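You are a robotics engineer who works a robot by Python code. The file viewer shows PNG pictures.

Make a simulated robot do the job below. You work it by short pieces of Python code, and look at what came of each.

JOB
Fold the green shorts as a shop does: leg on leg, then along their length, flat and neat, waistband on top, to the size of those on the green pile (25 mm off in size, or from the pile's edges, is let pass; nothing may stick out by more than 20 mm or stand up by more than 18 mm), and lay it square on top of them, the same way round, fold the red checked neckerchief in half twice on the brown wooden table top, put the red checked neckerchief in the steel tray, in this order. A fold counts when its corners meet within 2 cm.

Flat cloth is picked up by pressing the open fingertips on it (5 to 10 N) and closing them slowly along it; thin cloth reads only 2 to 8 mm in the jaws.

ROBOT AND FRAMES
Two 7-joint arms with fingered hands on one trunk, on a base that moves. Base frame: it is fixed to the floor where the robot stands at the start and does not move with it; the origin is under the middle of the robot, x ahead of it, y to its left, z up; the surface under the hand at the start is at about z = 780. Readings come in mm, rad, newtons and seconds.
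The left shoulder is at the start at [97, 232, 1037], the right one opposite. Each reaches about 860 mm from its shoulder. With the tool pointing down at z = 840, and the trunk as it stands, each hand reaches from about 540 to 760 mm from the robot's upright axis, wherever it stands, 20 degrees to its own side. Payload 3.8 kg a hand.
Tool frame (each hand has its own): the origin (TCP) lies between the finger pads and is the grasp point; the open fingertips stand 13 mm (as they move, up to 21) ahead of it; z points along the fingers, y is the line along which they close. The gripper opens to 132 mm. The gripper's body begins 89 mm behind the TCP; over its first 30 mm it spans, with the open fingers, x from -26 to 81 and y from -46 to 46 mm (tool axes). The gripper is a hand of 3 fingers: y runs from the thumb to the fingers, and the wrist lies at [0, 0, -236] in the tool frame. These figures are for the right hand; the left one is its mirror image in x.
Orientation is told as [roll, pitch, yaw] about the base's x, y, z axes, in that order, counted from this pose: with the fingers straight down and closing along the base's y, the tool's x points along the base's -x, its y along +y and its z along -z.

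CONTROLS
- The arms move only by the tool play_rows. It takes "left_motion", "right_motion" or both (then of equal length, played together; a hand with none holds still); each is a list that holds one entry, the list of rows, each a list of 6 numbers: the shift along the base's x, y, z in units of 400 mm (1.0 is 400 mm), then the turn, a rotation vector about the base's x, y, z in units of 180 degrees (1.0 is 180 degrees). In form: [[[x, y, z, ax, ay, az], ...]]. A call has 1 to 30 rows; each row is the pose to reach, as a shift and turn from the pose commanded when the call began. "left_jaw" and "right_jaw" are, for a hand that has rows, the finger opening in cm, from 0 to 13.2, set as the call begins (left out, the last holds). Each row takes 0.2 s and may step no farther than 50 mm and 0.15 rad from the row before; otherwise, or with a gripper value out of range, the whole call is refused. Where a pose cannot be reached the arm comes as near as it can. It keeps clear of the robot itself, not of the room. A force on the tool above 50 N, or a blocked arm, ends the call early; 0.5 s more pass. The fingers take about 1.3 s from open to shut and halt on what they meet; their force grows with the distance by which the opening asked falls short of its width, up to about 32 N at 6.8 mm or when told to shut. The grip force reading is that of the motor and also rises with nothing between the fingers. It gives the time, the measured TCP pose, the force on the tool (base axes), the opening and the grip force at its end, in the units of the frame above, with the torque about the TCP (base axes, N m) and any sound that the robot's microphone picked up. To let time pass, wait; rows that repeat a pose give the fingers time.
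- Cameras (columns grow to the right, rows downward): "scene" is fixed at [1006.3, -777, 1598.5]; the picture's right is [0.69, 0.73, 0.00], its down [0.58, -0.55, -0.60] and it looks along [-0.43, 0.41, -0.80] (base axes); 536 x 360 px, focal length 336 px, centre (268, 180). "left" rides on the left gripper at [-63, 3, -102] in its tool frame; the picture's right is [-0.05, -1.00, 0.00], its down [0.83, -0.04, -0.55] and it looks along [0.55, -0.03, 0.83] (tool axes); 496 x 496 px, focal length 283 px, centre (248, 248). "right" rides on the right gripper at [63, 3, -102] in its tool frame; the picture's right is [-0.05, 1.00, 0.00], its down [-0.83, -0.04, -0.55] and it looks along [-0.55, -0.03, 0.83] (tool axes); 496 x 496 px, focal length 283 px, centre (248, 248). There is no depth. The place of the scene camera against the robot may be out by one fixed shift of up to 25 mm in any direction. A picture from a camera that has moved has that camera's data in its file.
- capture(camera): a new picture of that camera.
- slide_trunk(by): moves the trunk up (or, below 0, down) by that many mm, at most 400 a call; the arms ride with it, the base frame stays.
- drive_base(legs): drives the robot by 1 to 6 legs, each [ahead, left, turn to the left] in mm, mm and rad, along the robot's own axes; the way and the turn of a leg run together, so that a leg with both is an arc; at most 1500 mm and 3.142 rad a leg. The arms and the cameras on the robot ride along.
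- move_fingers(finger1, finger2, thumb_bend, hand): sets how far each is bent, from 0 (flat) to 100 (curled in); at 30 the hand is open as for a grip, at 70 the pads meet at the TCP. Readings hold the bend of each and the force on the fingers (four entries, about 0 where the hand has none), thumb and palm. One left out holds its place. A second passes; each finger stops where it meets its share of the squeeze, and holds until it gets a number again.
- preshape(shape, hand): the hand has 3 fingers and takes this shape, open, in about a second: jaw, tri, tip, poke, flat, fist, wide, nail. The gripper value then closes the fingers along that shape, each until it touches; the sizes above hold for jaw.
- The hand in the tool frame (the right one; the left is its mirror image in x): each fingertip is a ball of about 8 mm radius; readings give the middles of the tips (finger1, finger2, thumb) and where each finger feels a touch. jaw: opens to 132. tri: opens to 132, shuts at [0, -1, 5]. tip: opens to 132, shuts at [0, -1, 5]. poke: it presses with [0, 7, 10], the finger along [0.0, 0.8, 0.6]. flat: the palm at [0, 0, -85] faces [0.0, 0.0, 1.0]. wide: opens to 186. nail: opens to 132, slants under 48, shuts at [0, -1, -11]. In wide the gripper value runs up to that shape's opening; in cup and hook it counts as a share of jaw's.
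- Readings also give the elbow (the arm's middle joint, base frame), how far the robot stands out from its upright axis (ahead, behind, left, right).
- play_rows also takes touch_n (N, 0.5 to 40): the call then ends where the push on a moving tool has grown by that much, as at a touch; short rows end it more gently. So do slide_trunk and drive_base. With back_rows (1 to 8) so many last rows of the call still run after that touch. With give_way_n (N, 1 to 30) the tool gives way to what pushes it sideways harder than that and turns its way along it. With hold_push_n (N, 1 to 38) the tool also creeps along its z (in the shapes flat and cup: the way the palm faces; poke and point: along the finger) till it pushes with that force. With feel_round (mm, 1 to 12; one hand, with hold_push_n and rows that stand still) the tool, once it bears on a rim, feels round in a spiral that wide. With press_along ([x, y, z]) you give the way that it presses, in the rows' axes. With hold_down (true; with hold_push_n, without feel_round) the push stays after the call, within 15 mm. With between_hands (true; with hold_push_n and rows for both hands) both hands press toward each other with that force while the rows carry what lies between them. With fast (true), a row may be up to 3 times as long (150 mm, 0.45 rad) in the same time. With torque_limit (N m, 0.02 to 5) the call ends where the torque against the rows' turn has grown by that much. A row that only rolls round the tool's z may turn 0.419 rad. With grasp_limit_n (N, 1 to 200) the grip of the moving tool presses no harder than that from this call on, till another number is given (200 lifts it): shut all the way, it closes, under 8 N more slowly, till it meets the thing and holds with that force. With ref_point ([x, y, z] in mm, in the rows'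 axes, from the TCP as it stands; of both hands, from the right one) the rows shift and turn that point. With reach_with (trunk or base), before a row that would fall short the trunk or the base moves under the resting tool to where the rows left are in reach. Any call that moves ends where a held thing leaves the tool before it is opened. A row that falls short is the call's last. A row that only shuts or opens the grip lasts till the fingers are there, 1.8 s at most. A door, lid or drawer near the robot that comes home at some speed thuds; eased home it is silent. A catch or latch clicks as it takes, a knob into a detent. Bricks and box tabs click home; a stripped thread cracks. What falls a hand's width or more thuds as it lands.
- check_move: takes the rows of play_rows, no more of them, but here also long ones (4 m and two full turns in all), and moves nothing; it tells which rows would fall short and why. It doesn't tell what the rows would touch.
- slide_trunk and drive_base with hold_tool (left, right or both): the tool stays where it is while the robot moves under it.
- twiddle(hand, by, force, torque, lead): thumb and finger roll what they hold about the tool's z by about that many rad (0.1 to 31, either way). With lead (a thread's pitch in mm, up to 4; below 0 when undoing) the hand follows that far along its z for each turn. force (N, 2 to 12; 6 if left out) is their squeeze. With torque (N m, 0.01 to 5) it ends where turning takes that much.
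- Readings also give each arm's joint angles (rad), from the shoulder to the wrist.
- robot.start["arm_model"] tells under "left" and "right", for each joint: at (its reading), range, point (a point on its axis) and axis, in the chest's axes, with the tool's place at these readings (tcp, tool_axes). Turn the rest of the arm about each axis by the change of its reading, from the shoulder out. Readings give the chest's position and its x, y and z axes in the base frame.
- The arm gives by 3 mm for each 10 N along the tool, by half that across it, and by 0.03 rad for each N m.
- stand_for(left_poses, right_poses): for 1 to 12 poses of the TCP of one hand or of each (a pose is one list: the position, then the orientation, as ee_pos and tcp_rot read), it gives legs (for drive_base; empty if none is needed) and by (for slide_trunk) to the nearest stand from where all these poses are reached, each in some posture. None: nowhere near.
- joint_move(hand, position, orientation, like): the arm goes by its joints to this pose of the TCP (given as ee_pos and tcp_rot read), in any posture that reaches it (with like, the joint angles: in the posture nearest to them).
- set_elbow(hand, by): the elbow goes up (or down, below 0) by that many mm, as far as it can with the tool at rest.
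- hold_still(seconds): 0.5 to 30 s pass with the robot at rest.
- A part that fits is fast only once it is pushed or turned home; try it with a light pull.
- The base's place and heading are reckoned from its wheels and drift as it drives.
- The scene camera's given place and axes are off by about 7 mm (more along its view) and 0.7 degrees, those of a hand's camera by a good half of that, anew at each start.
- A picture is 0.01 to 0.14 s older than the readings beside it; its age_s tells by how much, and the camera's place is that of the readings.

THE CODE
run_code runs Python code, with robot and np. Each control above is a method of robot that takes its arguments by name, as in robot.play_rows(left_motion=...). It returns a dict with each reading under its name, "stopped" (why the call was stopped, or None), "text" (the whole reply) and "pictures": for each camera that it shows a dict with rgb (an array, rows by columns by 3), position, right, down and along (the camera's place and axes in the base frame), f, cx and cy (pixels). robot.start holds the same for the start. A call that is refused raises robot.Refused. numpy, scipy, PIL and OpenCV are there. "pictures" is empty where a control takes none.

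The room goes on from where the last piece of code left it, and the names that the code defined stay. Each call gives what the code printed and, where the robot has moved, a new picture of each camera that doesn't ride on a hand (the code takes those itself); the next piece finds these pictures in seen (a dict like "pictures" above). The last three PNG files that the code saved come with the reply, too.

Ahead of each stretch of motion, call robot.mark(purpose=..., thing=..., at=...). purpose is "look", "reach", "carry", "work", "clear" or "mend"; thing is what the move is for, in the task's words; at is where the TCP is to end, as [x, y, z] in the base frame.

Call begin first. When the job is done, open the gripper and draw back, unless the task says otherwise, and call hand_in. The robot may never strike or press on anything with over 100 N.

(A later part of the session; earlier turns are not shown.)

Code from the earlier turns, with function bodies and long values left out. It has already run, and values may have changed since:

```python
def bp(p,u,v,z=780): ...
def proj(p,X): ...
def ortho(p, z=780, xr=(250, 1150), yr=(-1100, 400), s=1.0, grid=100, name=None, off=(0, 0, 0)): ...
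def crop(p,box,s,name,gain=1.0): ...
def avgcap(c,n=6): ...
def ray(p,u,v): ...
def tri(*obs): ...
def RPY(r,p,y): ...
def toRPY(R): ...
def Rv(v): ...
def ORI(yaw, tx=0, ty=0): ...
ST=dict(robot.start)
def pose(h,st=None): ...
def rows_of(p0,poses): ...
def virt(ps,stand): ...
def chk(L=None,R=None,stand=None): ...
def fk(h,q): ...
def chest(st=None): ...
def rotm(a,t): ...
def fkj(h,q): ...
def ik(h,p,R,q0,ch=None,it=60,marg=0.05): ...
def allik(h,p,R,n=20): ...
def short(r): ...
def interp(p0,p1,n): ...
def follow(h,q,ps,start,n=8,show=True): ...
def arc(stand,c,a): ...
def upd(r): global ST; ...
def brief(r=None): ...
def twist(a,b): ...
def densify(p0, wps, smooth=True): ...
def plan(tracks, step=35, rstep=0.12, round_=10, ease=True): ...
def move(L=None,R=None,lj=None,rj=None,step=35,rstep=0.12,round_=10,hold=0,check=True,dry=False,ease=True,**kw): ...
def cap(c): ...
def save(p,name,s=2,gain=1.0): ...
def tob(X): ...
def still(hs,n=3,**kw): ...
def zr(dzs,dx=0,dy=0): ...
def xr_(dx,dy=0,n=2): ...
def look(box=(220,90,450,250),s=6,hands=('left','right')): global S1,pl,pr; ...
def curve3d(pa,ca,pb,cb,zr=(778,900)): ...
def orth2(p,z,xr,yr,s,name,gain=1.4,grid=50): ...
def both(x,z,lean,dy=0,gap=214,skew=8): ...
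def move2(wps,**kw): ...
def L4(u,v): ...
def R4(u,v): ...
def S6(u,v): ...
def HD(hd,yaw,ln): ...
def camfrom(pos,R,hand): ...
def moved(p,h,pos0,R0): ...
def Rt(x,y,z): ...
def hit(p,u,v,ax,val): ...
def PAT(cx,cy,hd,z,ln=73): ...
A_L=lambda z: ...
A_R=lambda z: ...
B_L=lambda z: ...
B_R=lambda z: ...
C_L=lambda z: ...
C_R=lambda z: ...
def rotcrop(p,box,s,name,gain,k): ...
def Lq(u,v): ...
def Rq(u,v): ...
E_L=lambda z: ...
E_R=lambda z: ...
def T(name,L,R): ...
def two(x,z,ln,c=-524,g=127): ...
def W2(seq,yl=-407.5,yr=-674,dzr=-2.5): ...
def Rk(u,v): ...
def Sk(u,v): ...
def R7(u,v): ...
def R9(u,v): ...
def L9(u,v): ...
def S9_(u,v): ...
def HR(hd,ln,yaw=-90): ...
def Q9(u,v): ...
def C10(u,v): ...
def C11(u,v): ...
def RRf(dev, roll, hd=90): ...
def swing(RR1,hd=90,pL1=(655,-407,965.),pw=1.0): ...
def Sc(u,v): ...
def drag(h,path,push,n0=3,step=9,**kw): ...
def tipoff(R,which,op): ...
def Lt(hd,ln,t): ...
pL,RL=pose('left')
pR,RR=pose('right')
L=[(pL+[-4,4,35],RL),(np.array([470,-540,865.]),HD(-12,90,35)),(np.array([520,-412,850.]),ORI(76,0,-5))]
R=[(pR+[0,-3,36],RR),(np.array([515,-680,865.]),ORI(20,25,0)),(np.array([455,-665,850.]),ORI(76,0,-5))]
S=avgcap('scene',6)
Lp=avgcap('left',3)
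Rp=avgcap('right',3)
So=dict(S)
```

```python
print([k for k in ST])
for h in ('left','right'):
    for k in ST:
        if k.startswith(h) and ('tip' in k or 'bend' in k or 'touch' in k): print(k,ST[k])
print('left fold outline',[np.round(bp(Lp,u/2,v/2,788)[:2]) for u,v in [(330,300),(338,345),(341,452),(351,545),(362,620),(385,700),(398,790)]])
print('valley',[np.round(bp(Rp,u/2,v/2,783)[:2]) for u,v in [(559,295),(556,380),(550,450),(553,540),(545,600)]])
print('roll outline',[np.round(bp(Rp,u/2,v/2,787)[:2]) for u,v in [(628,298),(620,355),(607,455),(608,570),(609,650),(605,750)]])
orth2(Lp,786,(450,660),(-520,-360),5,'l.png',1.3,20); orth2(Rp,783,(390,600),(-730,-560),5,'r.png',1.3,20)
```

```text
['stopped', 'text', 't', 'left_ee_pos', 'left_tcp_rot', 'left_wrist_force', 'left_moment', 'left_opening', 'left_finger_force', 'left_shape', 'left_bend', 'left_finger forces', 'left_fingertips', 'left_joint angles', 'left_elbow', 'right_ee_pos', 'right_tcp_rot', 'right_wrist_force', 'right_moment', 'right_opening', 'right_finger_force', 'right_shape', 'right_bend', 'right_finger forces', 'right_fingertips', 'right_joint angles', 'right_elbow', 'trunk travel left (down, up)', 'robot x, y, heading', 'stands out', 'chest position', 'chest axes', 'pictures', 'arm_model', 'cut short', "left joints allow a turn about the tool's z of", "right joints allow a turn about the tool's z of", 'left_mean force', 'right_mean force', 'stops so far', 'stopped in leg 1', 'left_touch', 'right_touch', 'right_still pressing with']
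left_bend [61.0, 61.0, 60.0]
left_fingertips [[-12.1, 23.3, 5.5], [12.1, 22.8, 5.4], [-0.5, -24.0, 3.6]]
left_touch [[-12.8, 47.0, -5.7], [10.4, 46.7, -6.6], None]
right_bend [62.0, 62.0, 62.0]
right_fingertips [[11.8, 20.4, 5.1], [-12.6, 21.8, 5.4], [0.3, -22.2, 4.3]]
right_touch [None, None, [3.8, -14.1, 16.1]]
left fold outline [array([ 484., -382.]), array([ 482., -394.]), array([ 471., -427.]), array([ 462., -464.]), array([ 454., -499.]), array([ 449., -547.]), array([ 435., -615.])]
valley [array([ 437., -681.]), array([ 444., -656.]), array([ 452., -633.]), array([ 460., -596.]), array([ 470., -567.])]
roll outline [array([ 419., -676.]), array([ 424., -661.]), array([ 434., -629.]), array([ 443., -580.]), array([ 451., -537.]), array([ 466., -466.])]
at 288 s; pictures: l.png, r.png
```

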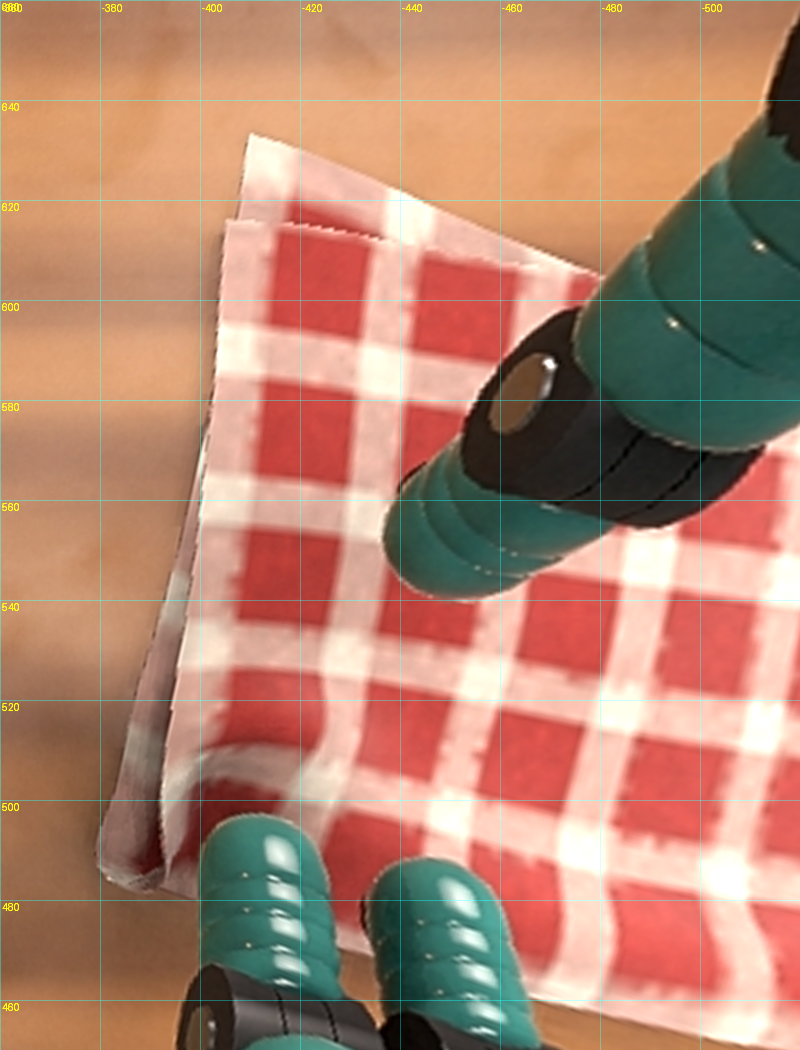

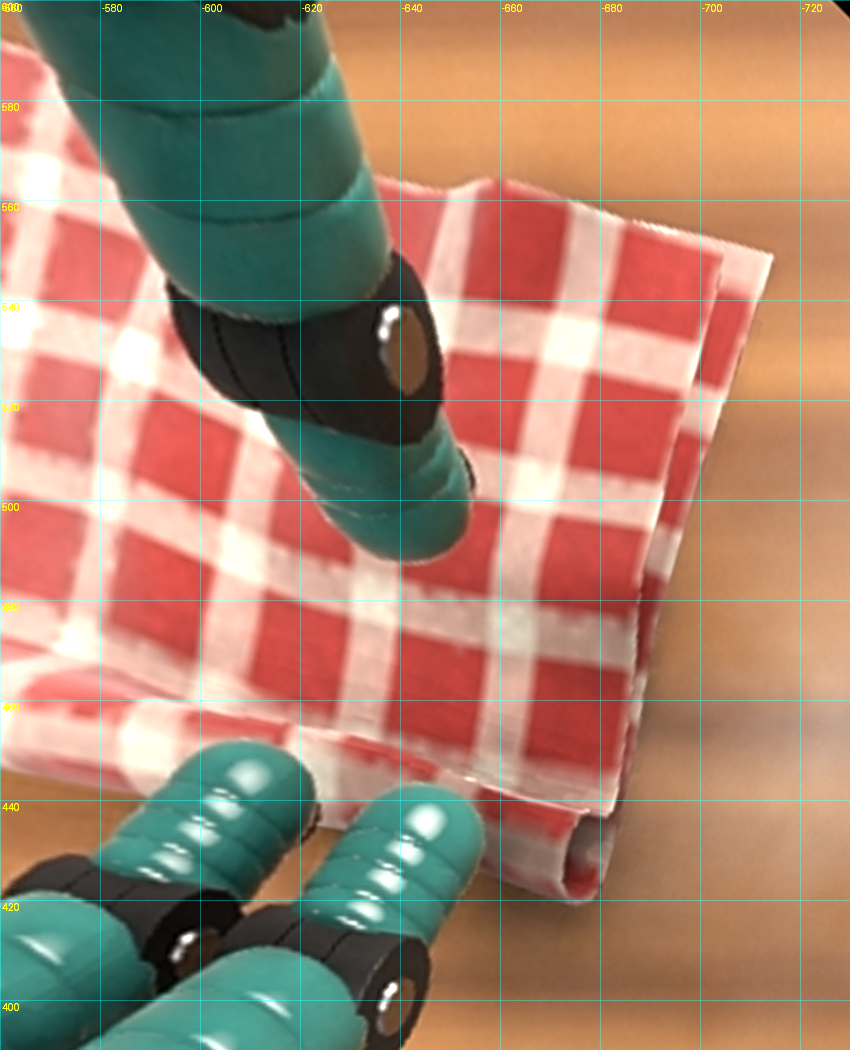

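```python
RLs=HD(-15,90,0.1); RRs=HD(-17,90,-2.8)
L=[(np.array([502.5,-410.6,818.]),RLs),(np.array([506,-411.5,800.]),RLs)]
R=[(np.array([474,-662.8,818.]),RRs),(np.array([474,-662.8,798.]),RRs)]
robot.mark(purpose='work',thing='red checked neckerchief',at=[506,-411,796])
r=move(L=L,R=R,step=16,round_=4)
r=still(['left','right'],5,hold_push_n=7,press_along=[0,0,-1],hold_down=True)
print(ST['left_fingertips'],ST['right_fingertips'],r.get('left_touch'),r.get('right_touch'))
Lp=avgcap('left',2); Rp=avgcap('right',2); save(Lp,'l.png',2,1.2); save(Rp,'r.png',2,1.2)
```

```text
stopped: None | t 289.2 []
left [506.3, -411.3, 799.7] [ 0.   0.1 75.1] F [2.3, -0.7, 2.8] open 30.8 gf 0.1 ff [0.1, 0.0, 0.0, 0.0, 0.0, 0.1] q [ 2.06  1.05 -1.43  1.7  -1.46  1.46  0.82]
right [474.3, -662.6, 797.9] [ 3.  -0.3 73.1] F [1.4, -0.2, 1.2] open 26.4 gf 0.0 ff [0.1, 0.0, 0.0, 0.0, 0.0, 0.0] q [ 1.82  0.98 -1.09  1.78 -1.57  1.67  1.52]
base [-31.0, -559.6, 0.019] chest [17.1, -554.3, 1025.7]
stopped: None | t 290.7 []
left [506.5, -411.5, 794.2] [ 0.   0.1 75.1] F [2.4, -0.4, 3.7] open 30.8 gf 0.0 ff [0.0, 0.0, 0.0, 0.0, 0.1, 0.0] q [ 2.05  1.04 -1.44  1.7  -1.47  1.45  0.83]
right [474.3, -662.7, 792.5] [ 2.9 -0.3 73.1] F [1.8, -0.5, 3.4] open 26.6 gf 0.0 ff [0.0, 0.1, 0.0, 0.0, 0.1, 0.0] q [ 1.81  0.98 -1.09  1.78 -1.58  1.66  1.52]
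base [-31.0, -559.6, 0.019] chest [17.0, -554.3, 1025.7]
[[-12.1, 23.3, 5.5], [12.0, 23.6, 4.9], [-0.5, -24.0, 3.6]] [[11.8, 20.4, 5.1], [-12.6, 21.8, 5.4], [0.3, -22.2, 4.3]] None None
at 291 s; pictures: scene, l.png, r.png
```

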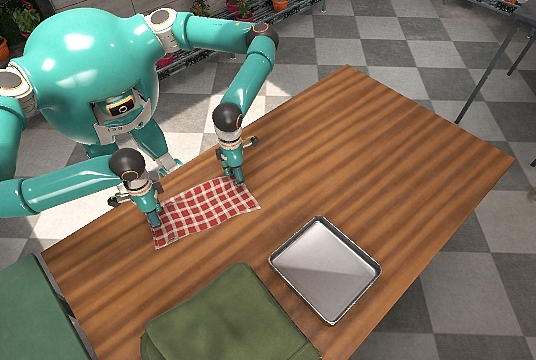

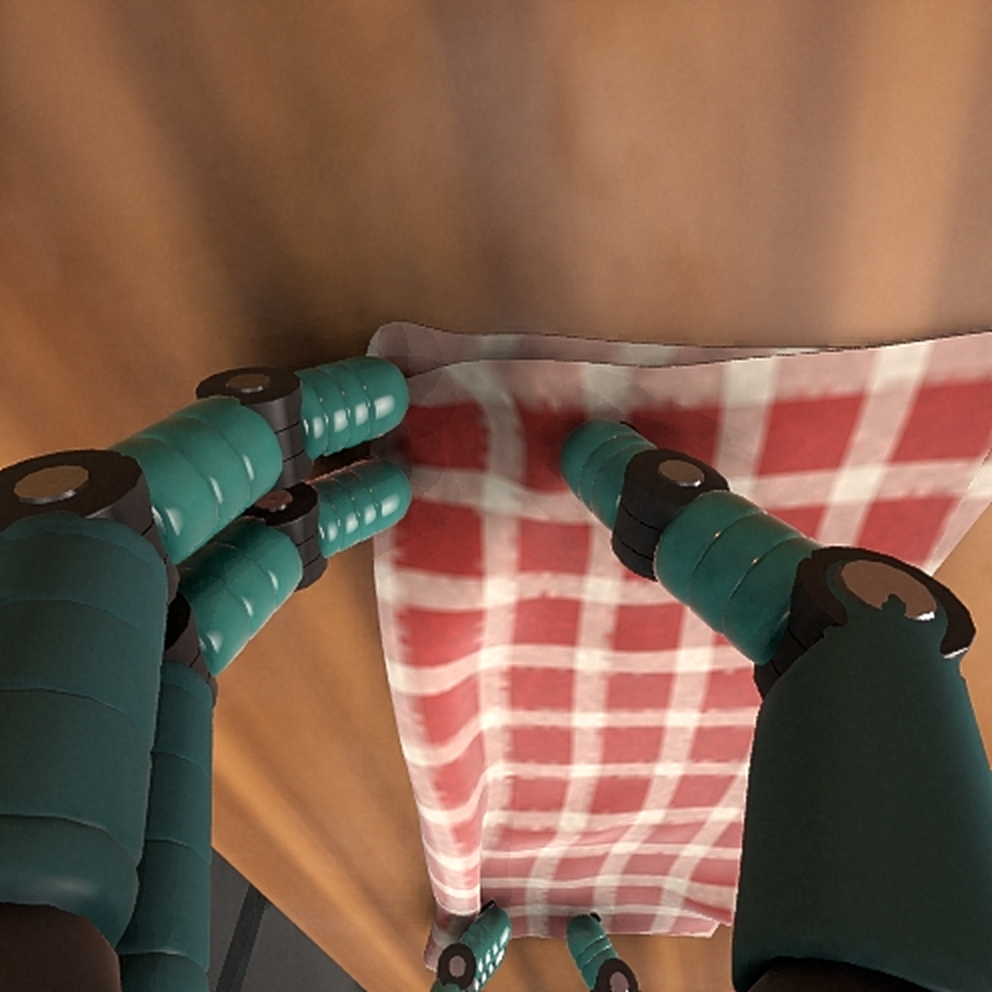

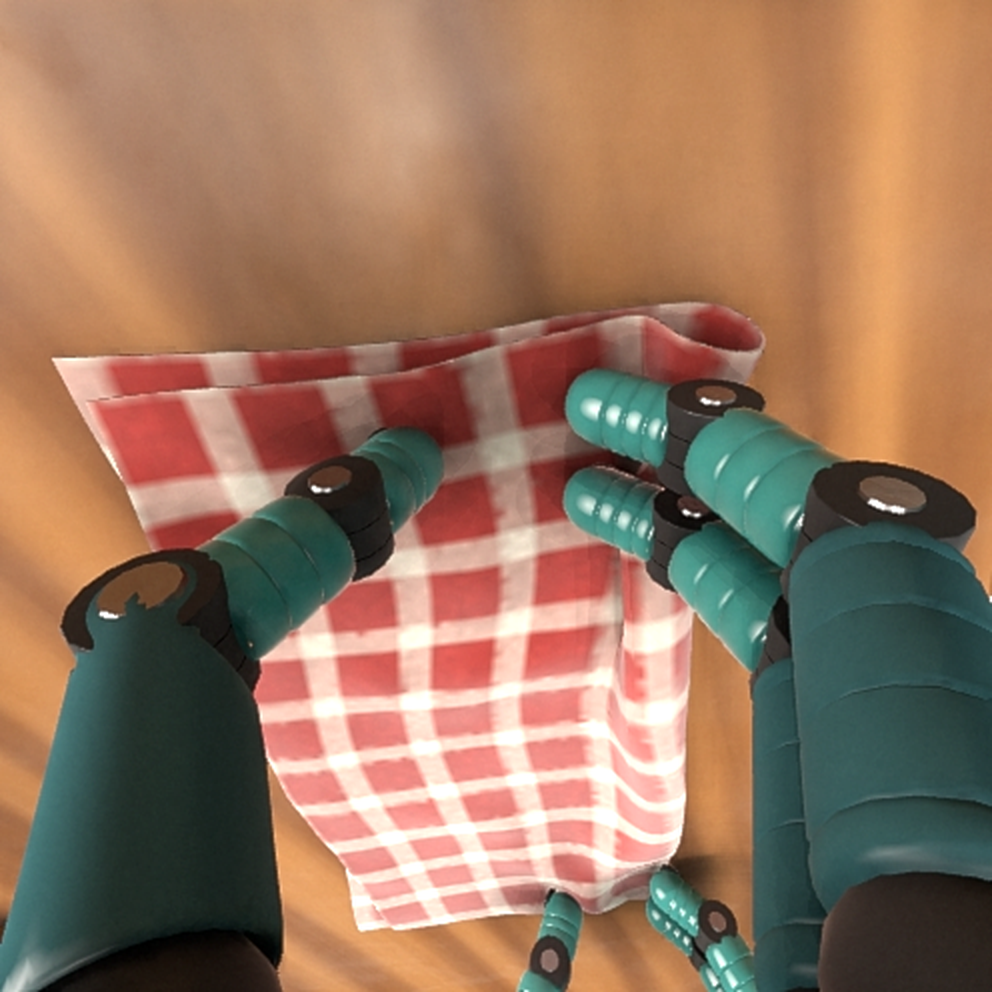

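```python
rl=[[1.5/400,-0.4/400,0,0,0,0]]+[[3/400,-0.8/400,0,0,0,0]]*4
r=upd(robot.play_rows(left_motion=[rl],right_motion=[[[0]*6]*5],hold_push_n=7,press_along=[0,0,-1],hold_down=True)); brief(r)
print(r.get('left_touch'),r.get('right_touch'),r.get('left_moment'),r.get('right_moment'))
Lp=avgcap('left',2); Rp=avgcap('right',2); crop(Lp,(130,130,400,330),4,'l.png',1.3); crop(Rp,(130,130,400,330),4,'r.png',1.3)
```

```text
stopped: None | t 292.2 []
left [508.6, -412.3, 794.4] [ 0.1  0.  75.1] F [1.8, -0.3, 7.9] open 27.5 gf 0.1 ff [0.1, 0.1, 0.0, 0.0, 0.0, 0.1] q [ 2.05  1.03 -1.44  1.68 -1.47  1.45  0.82]
right [474.5, -662.7, 792.1] [ 2.6  0.  73.1] F [1.8, -0.7, 7.8] open 26.6 gf 0.1 ff [0.1, 0.0, 0.0, 0.1, 0.1, 0.1] q [ 1.81  0.97 -1.1   1.78 -1.59  1.66  1.52]
base [-31.0, -559.6, 0.019] chest [16.4, -554.4, 1025.7]
None None [0.2, 0.43, -0.02] [0.0, 0.14, 0.0]
at 292 s; pictures: scene, l.png, r.png
```

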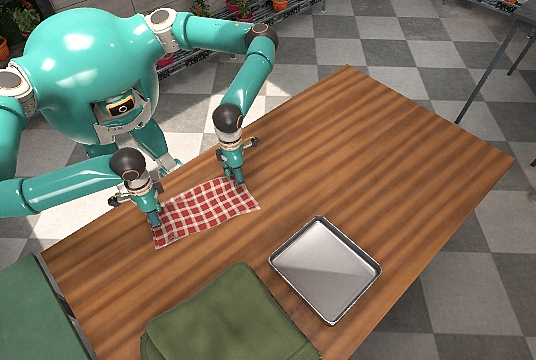

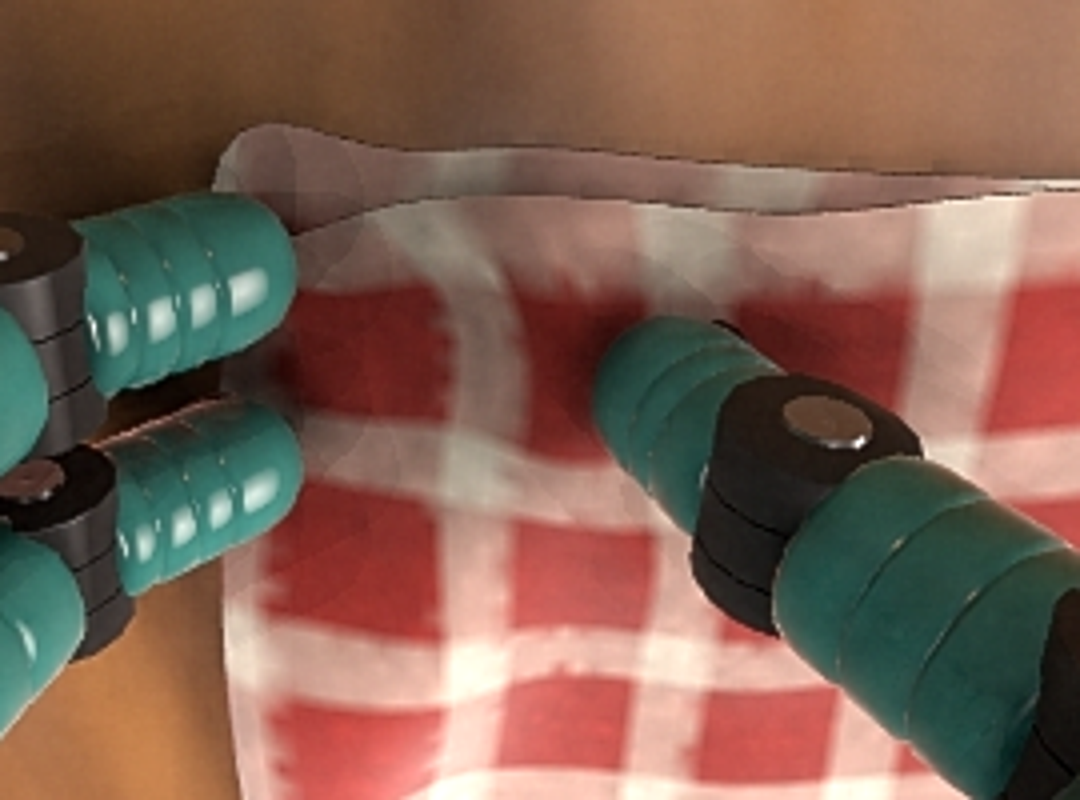

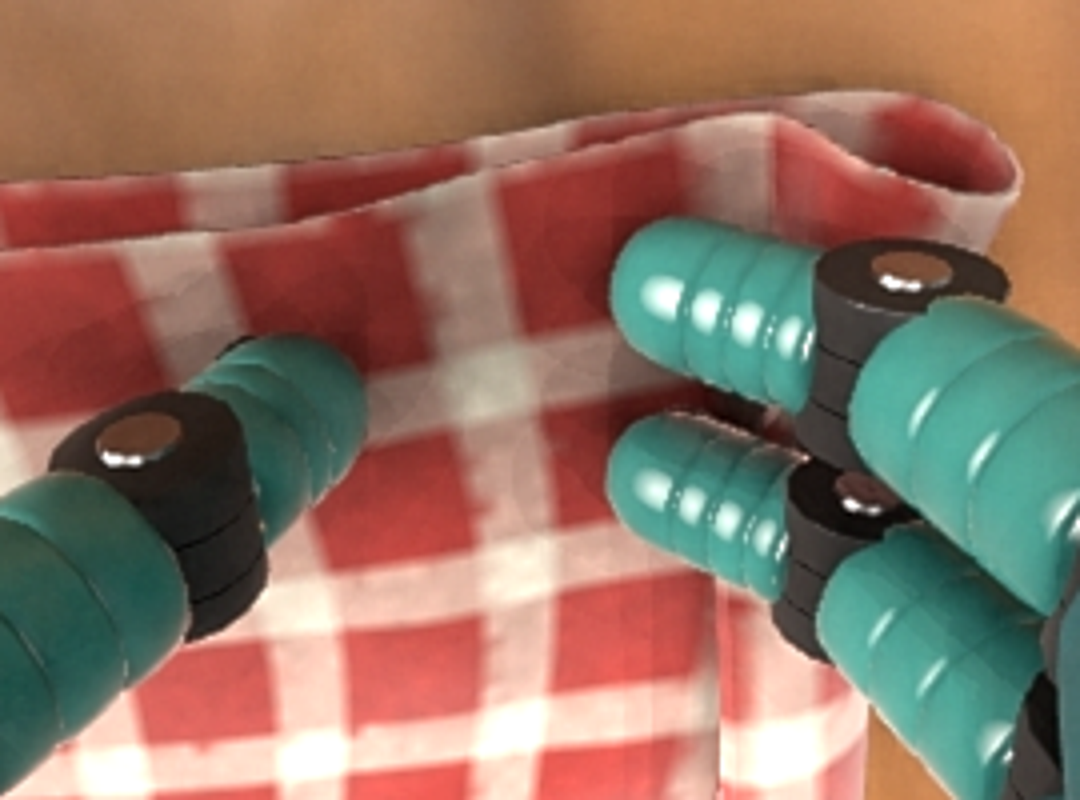

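```python
r=upd(robot.move_fingers(thumb_bend=51,hand='left')); brief(r); print(r['left_fingertips'],r['left_bend'],r.get('left_touch'),r['left_moment'])
r=upd(robot.move_fingers(finger1=50,finger2=50,hand='right')); brief(r); print(r['right_fingertips'],r['right_bend'],r.get('right_touch'),r['right_moment'])
Lp=avgcap('left',2); Rp=avgcap('right',2); save(Lp,'l.png',2,1.2); save(Rp,'r.png',2,1.2)
S=avgcap('scene',6);crop(S,(130,155,280,265),7,'c.png',1.1)
```

```text
stopped: None | t 293.3 []
left [508.5, -412.2, 794.3] [ 0.2  0.  75.1] F [1.5, -0.2, 7.5] open 49.1 gf 0.1 ff [0.1, 0.1, 0.0, 0.0, 0.0, 0.1] q [ 2.05  1.03 -1.44  1.68 -1.47  1.45  0.82]
right [474.3, -662.6, 792.2] [ 2.6  0.  73.1] F [1.6, -0.8, 7.4] open 26.6 gf 0.0 ff [0.0, 0.0, 0.0, 0.0, 0.0, 0.1] q [ 1.81  0.97 -1.1   1.78 -1.58  1.66  1.52]
base [-31.0, -559.6, 0.019] chest [16.4, -554.4, 1025.7]
[[-12.4, 22.8, 6.4], [12.0, 23.6, 4.9], [-0.3, -39.6, 3.8]] [61.0, 61.0, 51.0] None [0.2, 0.5, -0.01]
stopped: None | t 294.6 []
left [508.5, -412.2, 794.3] [ 0.2  0.  75.1] F [1.7, -0.2, 7.4] open 49.1 gf 0.0 ff [0.0, 0.0, 0.0, 0.1, 0.1, 0.0] q [ 2.05  1.03 -1.44  1.68 -1.47  1.45  0.82]
right [474.2, -662.5, 792.3] [ 2.6  0.  73.1] F [1.5, -0.7, 7.3] open 48.0 gf 0.0 ff [0.0, 0.0, 0.0, 0.0, 0.0, 0.1] q [ 1.81  0.97 -1.1   1.78 -1.58  1.66  1.52]
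base [-31.0, -559.6, 0.019] chest [16.4, -554.4, 1025.7]
[[11.8, 39.8, 4.7], [-12.5, 39.9, 5.4], [0.3, -22.2, 4.3]] [51.0, 50.0, 62.0] None [-0.01, 0.16, -0.01]
at 295 s; pictures: scene, l.png, r.png, c.png
```

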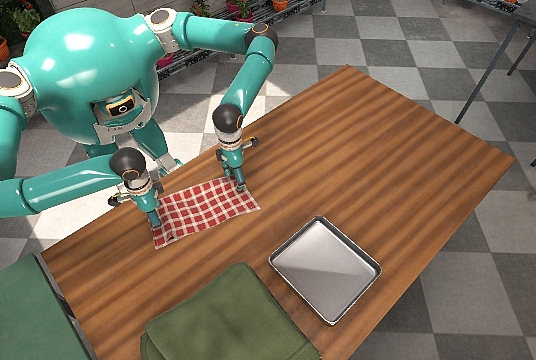

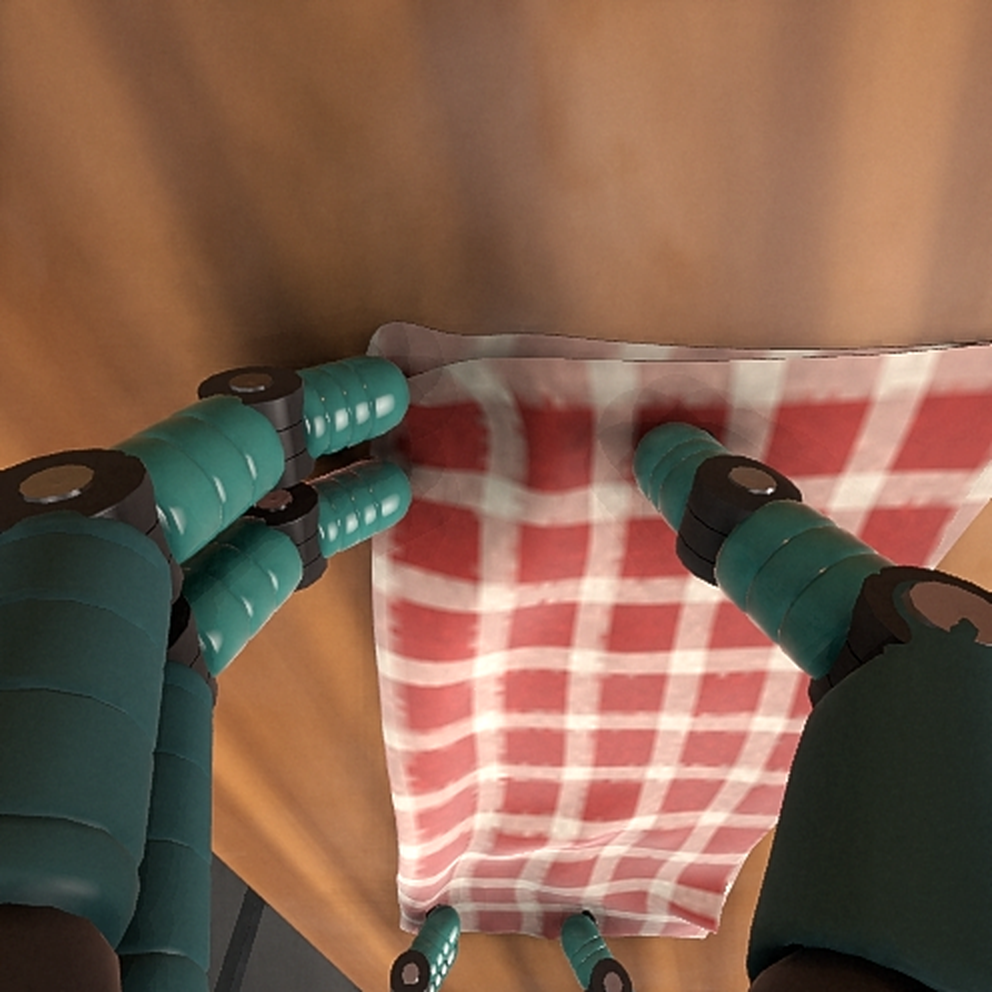

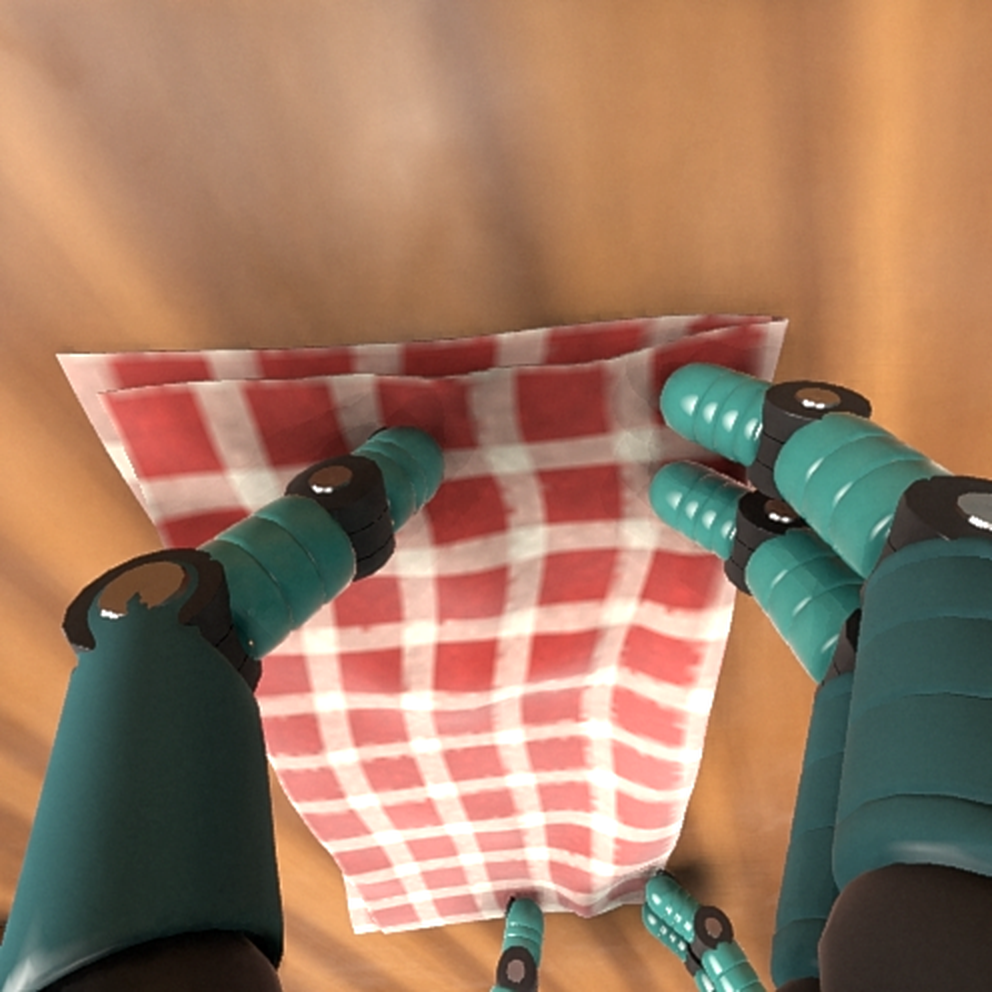

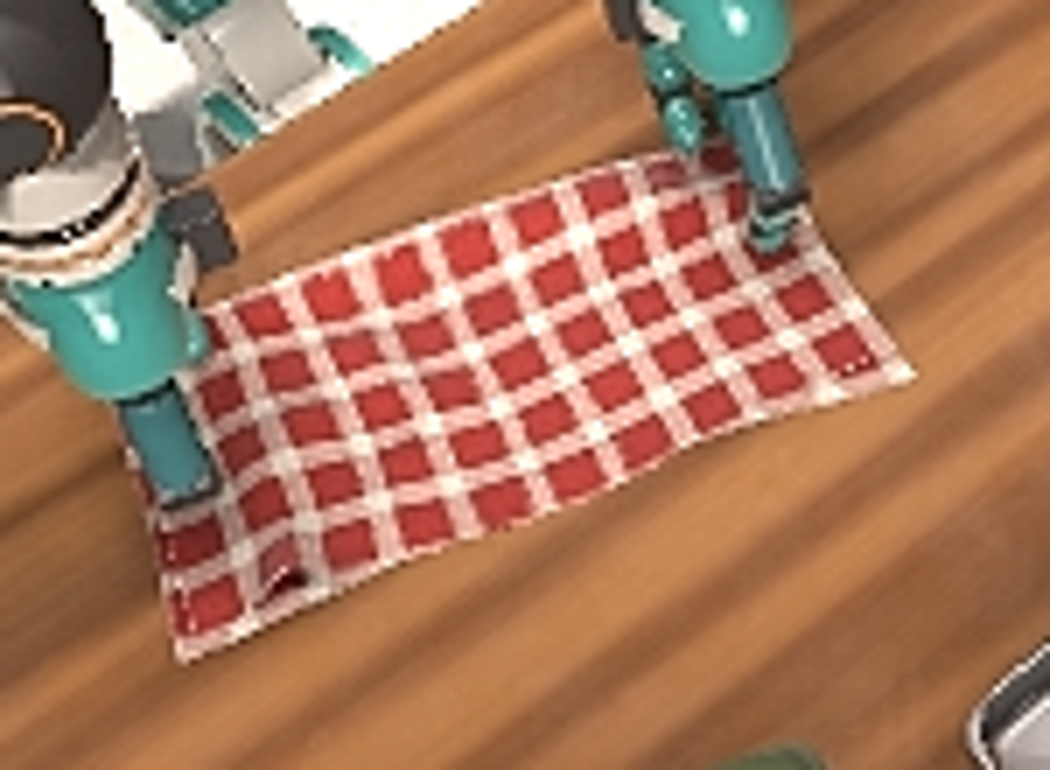

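```python
pL,RL=pose('left')
robot.mark(purpose='mend',thing='red checked neckerchief',at=[500,-397,795])
r=move(L=[(pL+[0,0,24],RL)],step=24,ease=False)
RLs=HD(-15,90,1.5)
r=move(L=[(np.array([499,-397.3,816.]),RLs),(np.array([499,-397.3,813.]),RLs)],step=8,lj=0.3,hold=1,round_=0)
Lp=avgcap('left',2); save(Lp,'l.png',2,1.2); print(ST['left_fingertips'],ST['left_moment'])
orth2(Lp,786,(450,600),(-470,-360),7,'o.png',1.3,10)
```

```text
stopped: None | t 295.3 []
left [508.9, -412.1, 815.8] [ 0.   0.1 75.1] F [2.3, -0.2, 2.6] open 48.4 gf 0.1 ff [0.1, 0.0, 0.0, 0.0, 0.0, 0.0] q [ 2.08  1.05 -1.41  1.68 -1.44  1.49  0.81]
right [474.4, -662.5, 792.3] [ 2.6  0.  73.1] F [1.0, -0.9, 8.1] open 48.0 gf 0.1 ff [0.1, 0.0, 0.0, 0.0, 0.0, 0.1] q [ 1.81  0.97 -1.1   1.78 -1.58  1.66  1.52]
base [-31.0, -559.6, 0.019] chest [16.7, -554.3, 1025.7]
stopped: None | t 296.8 []
left [498.9, -397.6, 813.4] [-1.3  0.1 75.1] F [2.4, -0.5, 2.6] open 12.3 gf 0.0 ff [0.0, 0.0, 0.0, 0.1, 0.1, 0.0] q [ 2.06  1.11 -1.41  1.76 -1.46  1.46  0.83]
right [474.4, -662.6, 792.3] [ 2.6  0.  73.1] F [1.2, -0.8, 7.7] open 48.2 gf 0.0 ff [0.0, 0.0, 0.1, 0.1, 0.0, 0.1] q [ 1.81  0.97 -1.1   1.78 -1.58  1.66  1.52]
base [-31.0, -559.6, 0.019] chest [16.7, -554.4, 1025.7]
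[[-11.5, 9.8, 5.4], [11.6, 8.5, 5.9], [0.6, -20.0, 3.4]] [0.13, 0.38, -0.02]
at 297 s; pictures: scene, l.png, o.png
```

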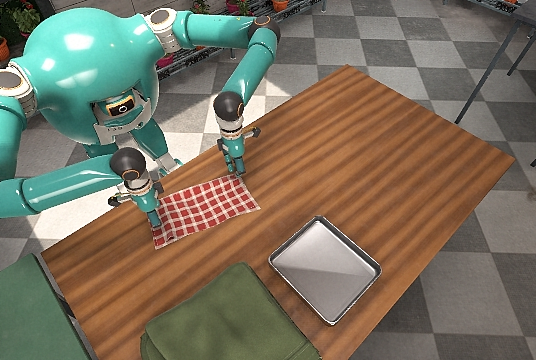

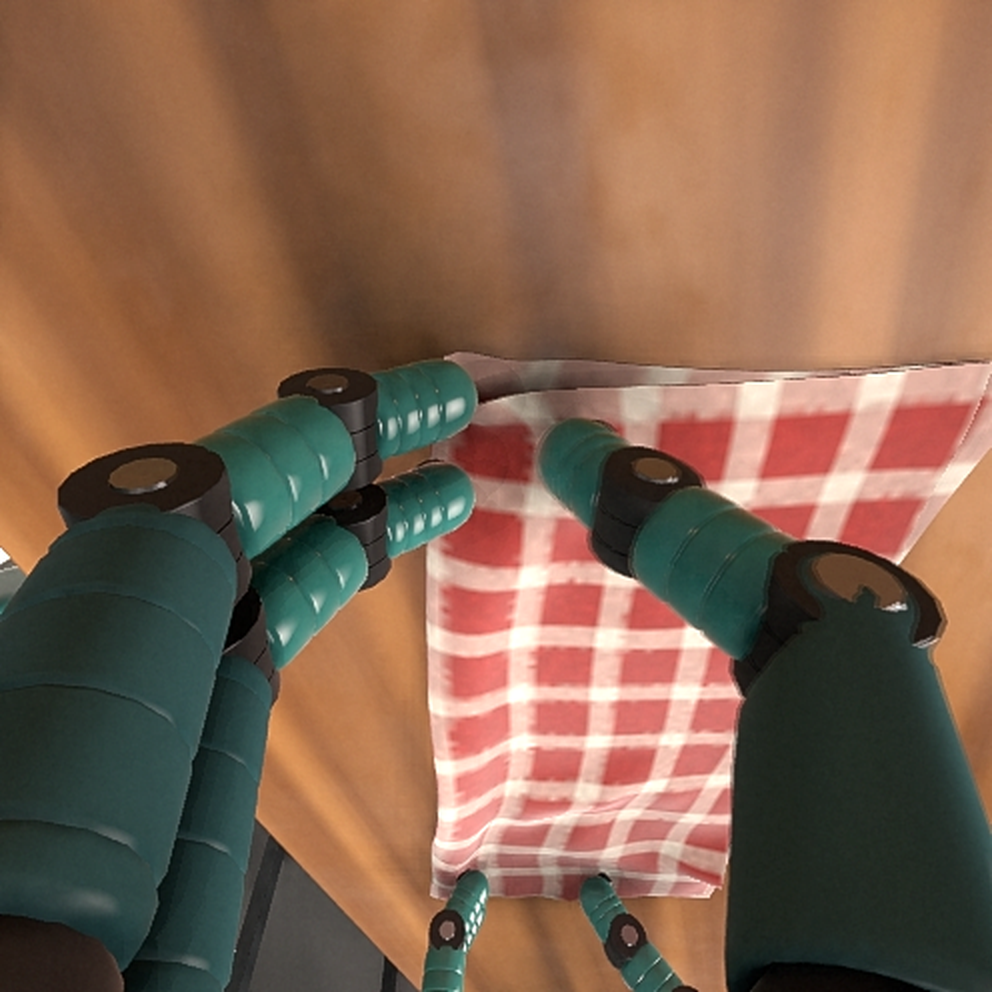

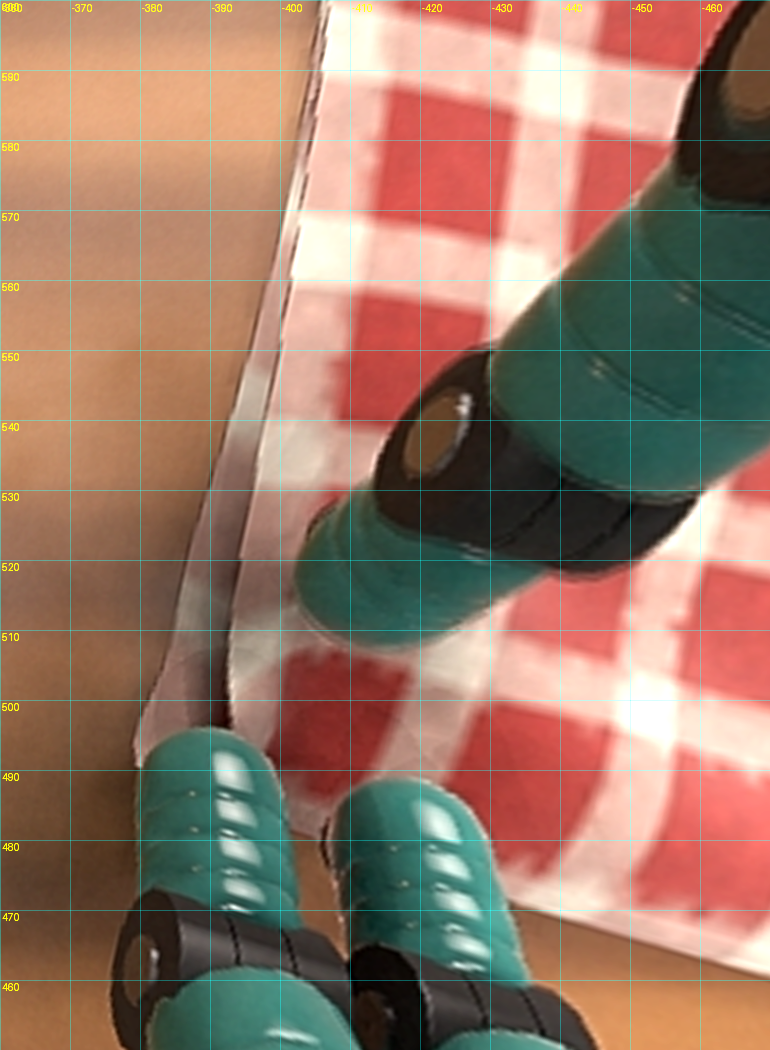

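```python
r=robot.capture(camera='right'); print([ (k,r[k]) for k in r if k.startswith('left') or k=='t'])
Rp=avgcap('right',6); crop(Rp,(165,420,375,490),6,'r.png',1.0)
Lp=avgcap('left',2); crop(Lp,(190,160,400,300),5,'l.png',1.3)
```

```text
[]
at 297 s; pictures: r.png, l.png
```

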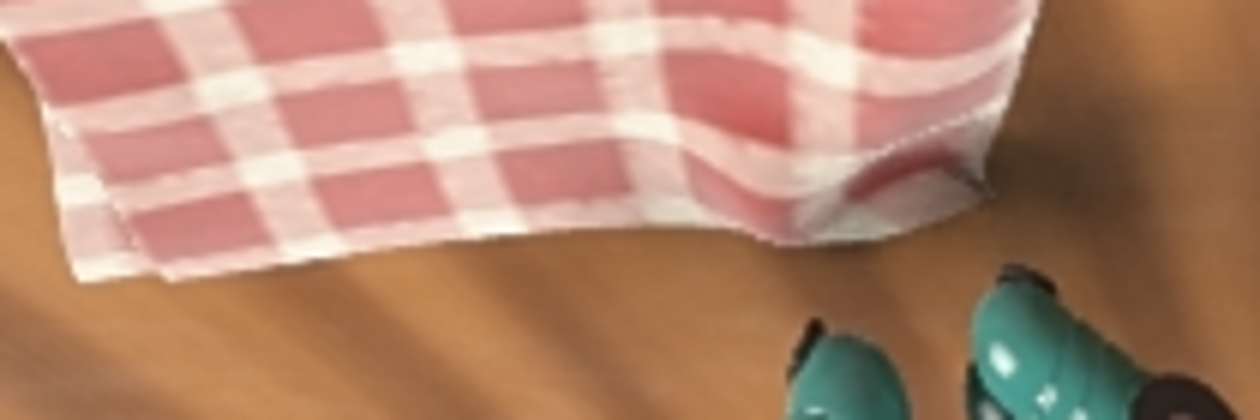

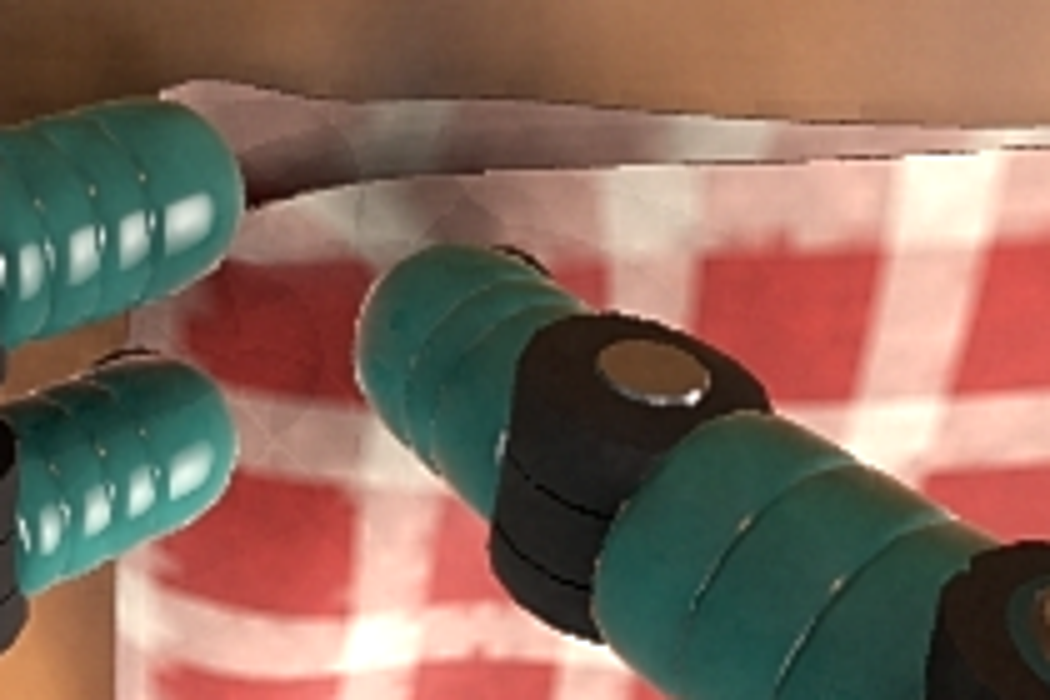

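```python
r=move(L=[(np.array([499.5,-397.4,797.]),RLs)],step=9,ease=False,round_=0); print(ST['left_fingertips'])
r=still(['left'],6,hold_push_n=7,press_along=[0,0,-1],hold_down=True); print(ST['left_fingertips'],ST['left_moment'])
Rp=avgcap('right',6); crop(Rp,(165,420,375,490),6,'r0.png',1.0)
r=upd(robot.move_fingers(thumb_bend=44,hand='left')); brief(r); print(r['left_fingertips'],r['left_bend'],r.get('left_touch'),r['left_moment'])
Rp=avgcap('right',6); crop(Rp,(165,420,375,490),6,'r.png',1.0)
Lp=avgcap('left',2); save(Lp,'l.png',2,1.2)
```

```text
stopped: None | t 297.9 []
left [499.3, -397.3, 796.6] [-2.  -0.2 75.1] F [2.7, -0.6, 2.2] open 4.4 gf 0.0 ff [0.0, 0.0, 0.0, 0.1, 0.0, 0.0] q [ 2.03  1.11 -1.42  1.78 -1.5   1.43  0.84]
right [474.4, -662.5, 792.3] [ 2.6  0.  73.1] F [1.3, -0.8, 7.5] open 48.2 gf 0.1 ff [0.0, 0.0, 0.0, 0.0, 0.0, 0.1] q [ 1.81  0.97 -1.1   1.78 -1.58  1.66  1.52]
base [-31.0, -559.6, 0.019] chest [16.7, -554.4, 1025.7]
[[-12.5, 9.3, 4.8], [11.9, 9.6, 5.0], [-0.3, -11.6, 5.0]]
stopped: None | t 299.6 []
left [500.1, -397.3, 794.1] [-1.8 -0.1 75.1] F [2.4, 0.3, 7.7] open 2.2 gf 0.1 ff [0.0, 0.1, 0.0, 0.1, 0.0, 0.0] q [ 2.03  1.1  -1.42  1.77 -1.5   1.43  0.84]
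right [474.3, -662.5, 792.3] [ 2.6  0.  73.1] F [1.3, -0.8, 7.5] open 48.2 gf 0.1 ff [0.1, 0.0, 0.1, 0.0, 0.0, 0.0] q [ 1.81  0.97 -1.1   1.78 -1.58  1.66  1.52]
base [-30.9, -559.6, 0.019] chest [16.5, -554.4, 1025.7]
[[-11.7, 9.9, 5.4], [11.9, 9.6, 5.0], [0.2, -10.1, 4.5]] [0.12, 0.38, -0.02]
stopped: None | t 300.8 []
left [499.7, -397.6, 793.5] [-1.8 -0.1 75.1] F [1.7, -0.5, 7.1] open 44.2 gf 2.3 ff [3.0, 1.4, 0.0, 0.0, 0.0, 0.1] q [ 2.02  1.1  -1.42  1.77 -1.5   1.43  0.84]
right [474.3, -662.5, 792.3] [ 2.6  0.  73.1] F [1.5, -0.7, 7.4] open 48.2 gf 0.0 ff [0.0, 0.0, 0.0, 0.0, 0.0, 0.0] q [ 1.81  0.97 -1.1   1.78 -1.58  1.66  1.52]
base [-31.0, -559.6, 0.019] chest [16.4, -554.4, 1025.7]
[[-12.5, 9.3, 4.7], [11.9, 9.6, 5.0], [-0.7, -48.6, 5.7]] [69.0, 69.0, 47.0] [[-11.6, 7.8, 15.9], [11.2, 8.0, 15.1], None] [0.15, 0.44, -0.02]
at 301 s; pictures: scene, r0.png, r.png, l.png
```

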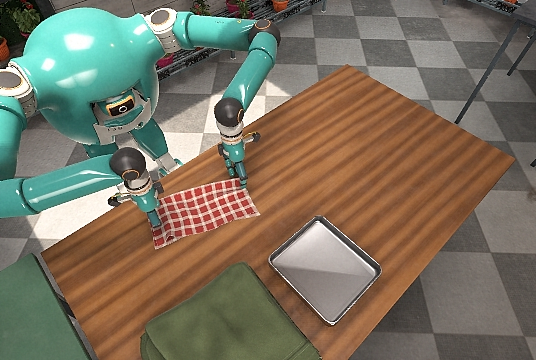

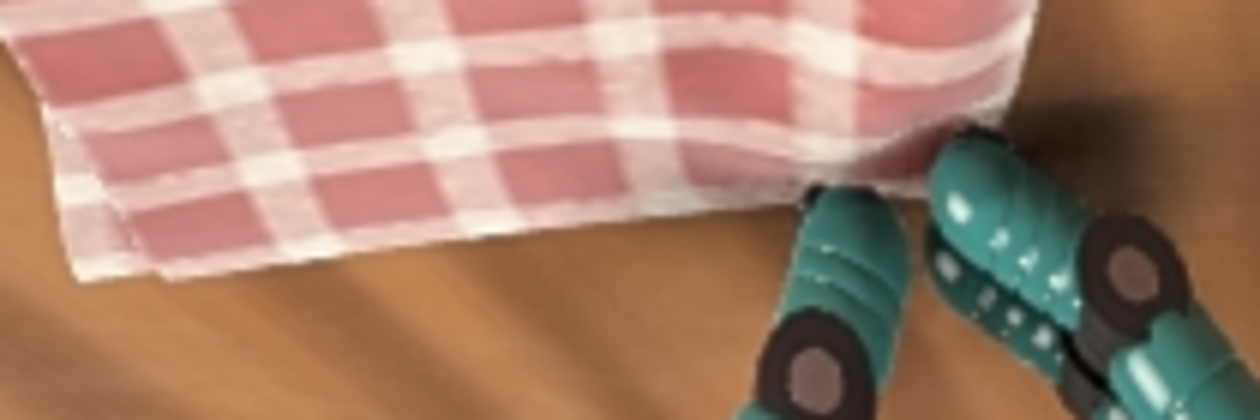

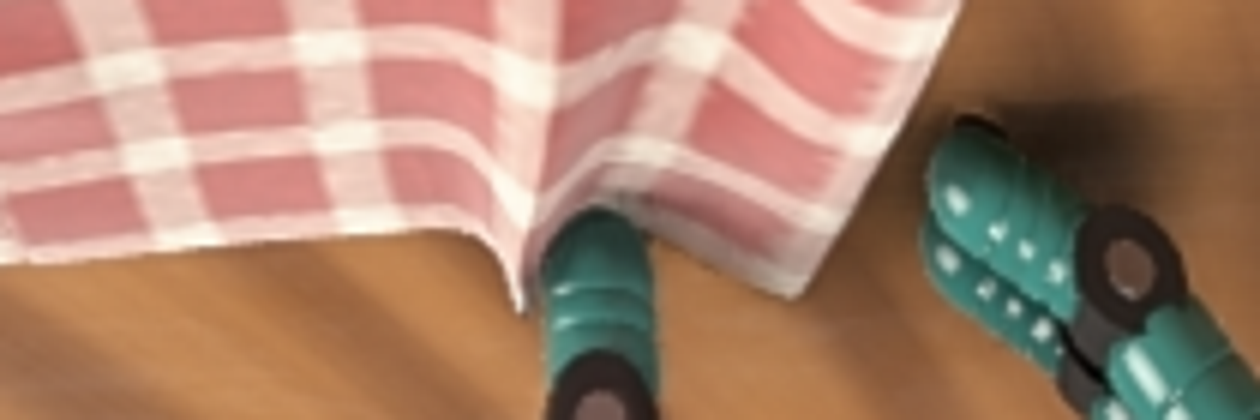

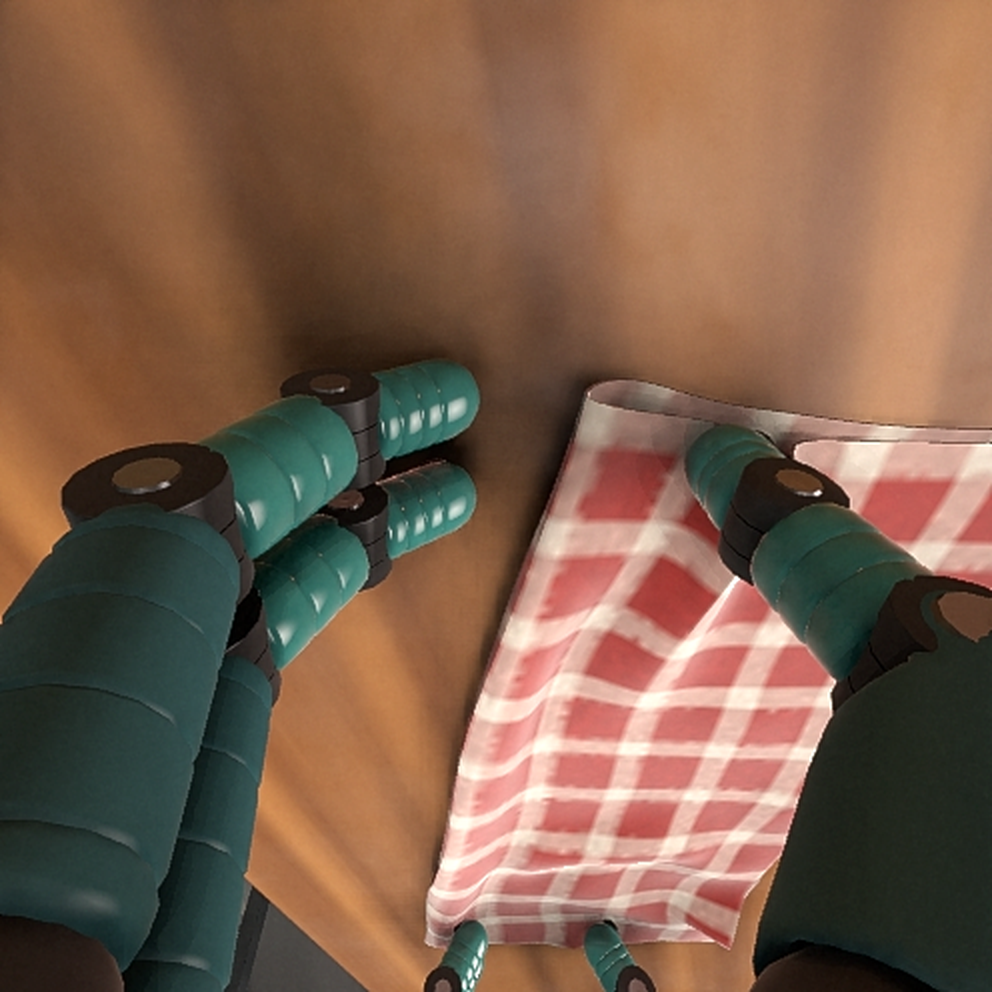

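```python
S=avgcap('scene',6); So=dict(S); So['position']=np.array(S['position'])+[18,14,0]
orth2(So,783,(380,700),(-760,-340),3,'o.png',gain=1.1,grid=50); save(Rp,'r.png',2,1.0)
```

```text
at 301 s; pictures: o.png, r.png
```

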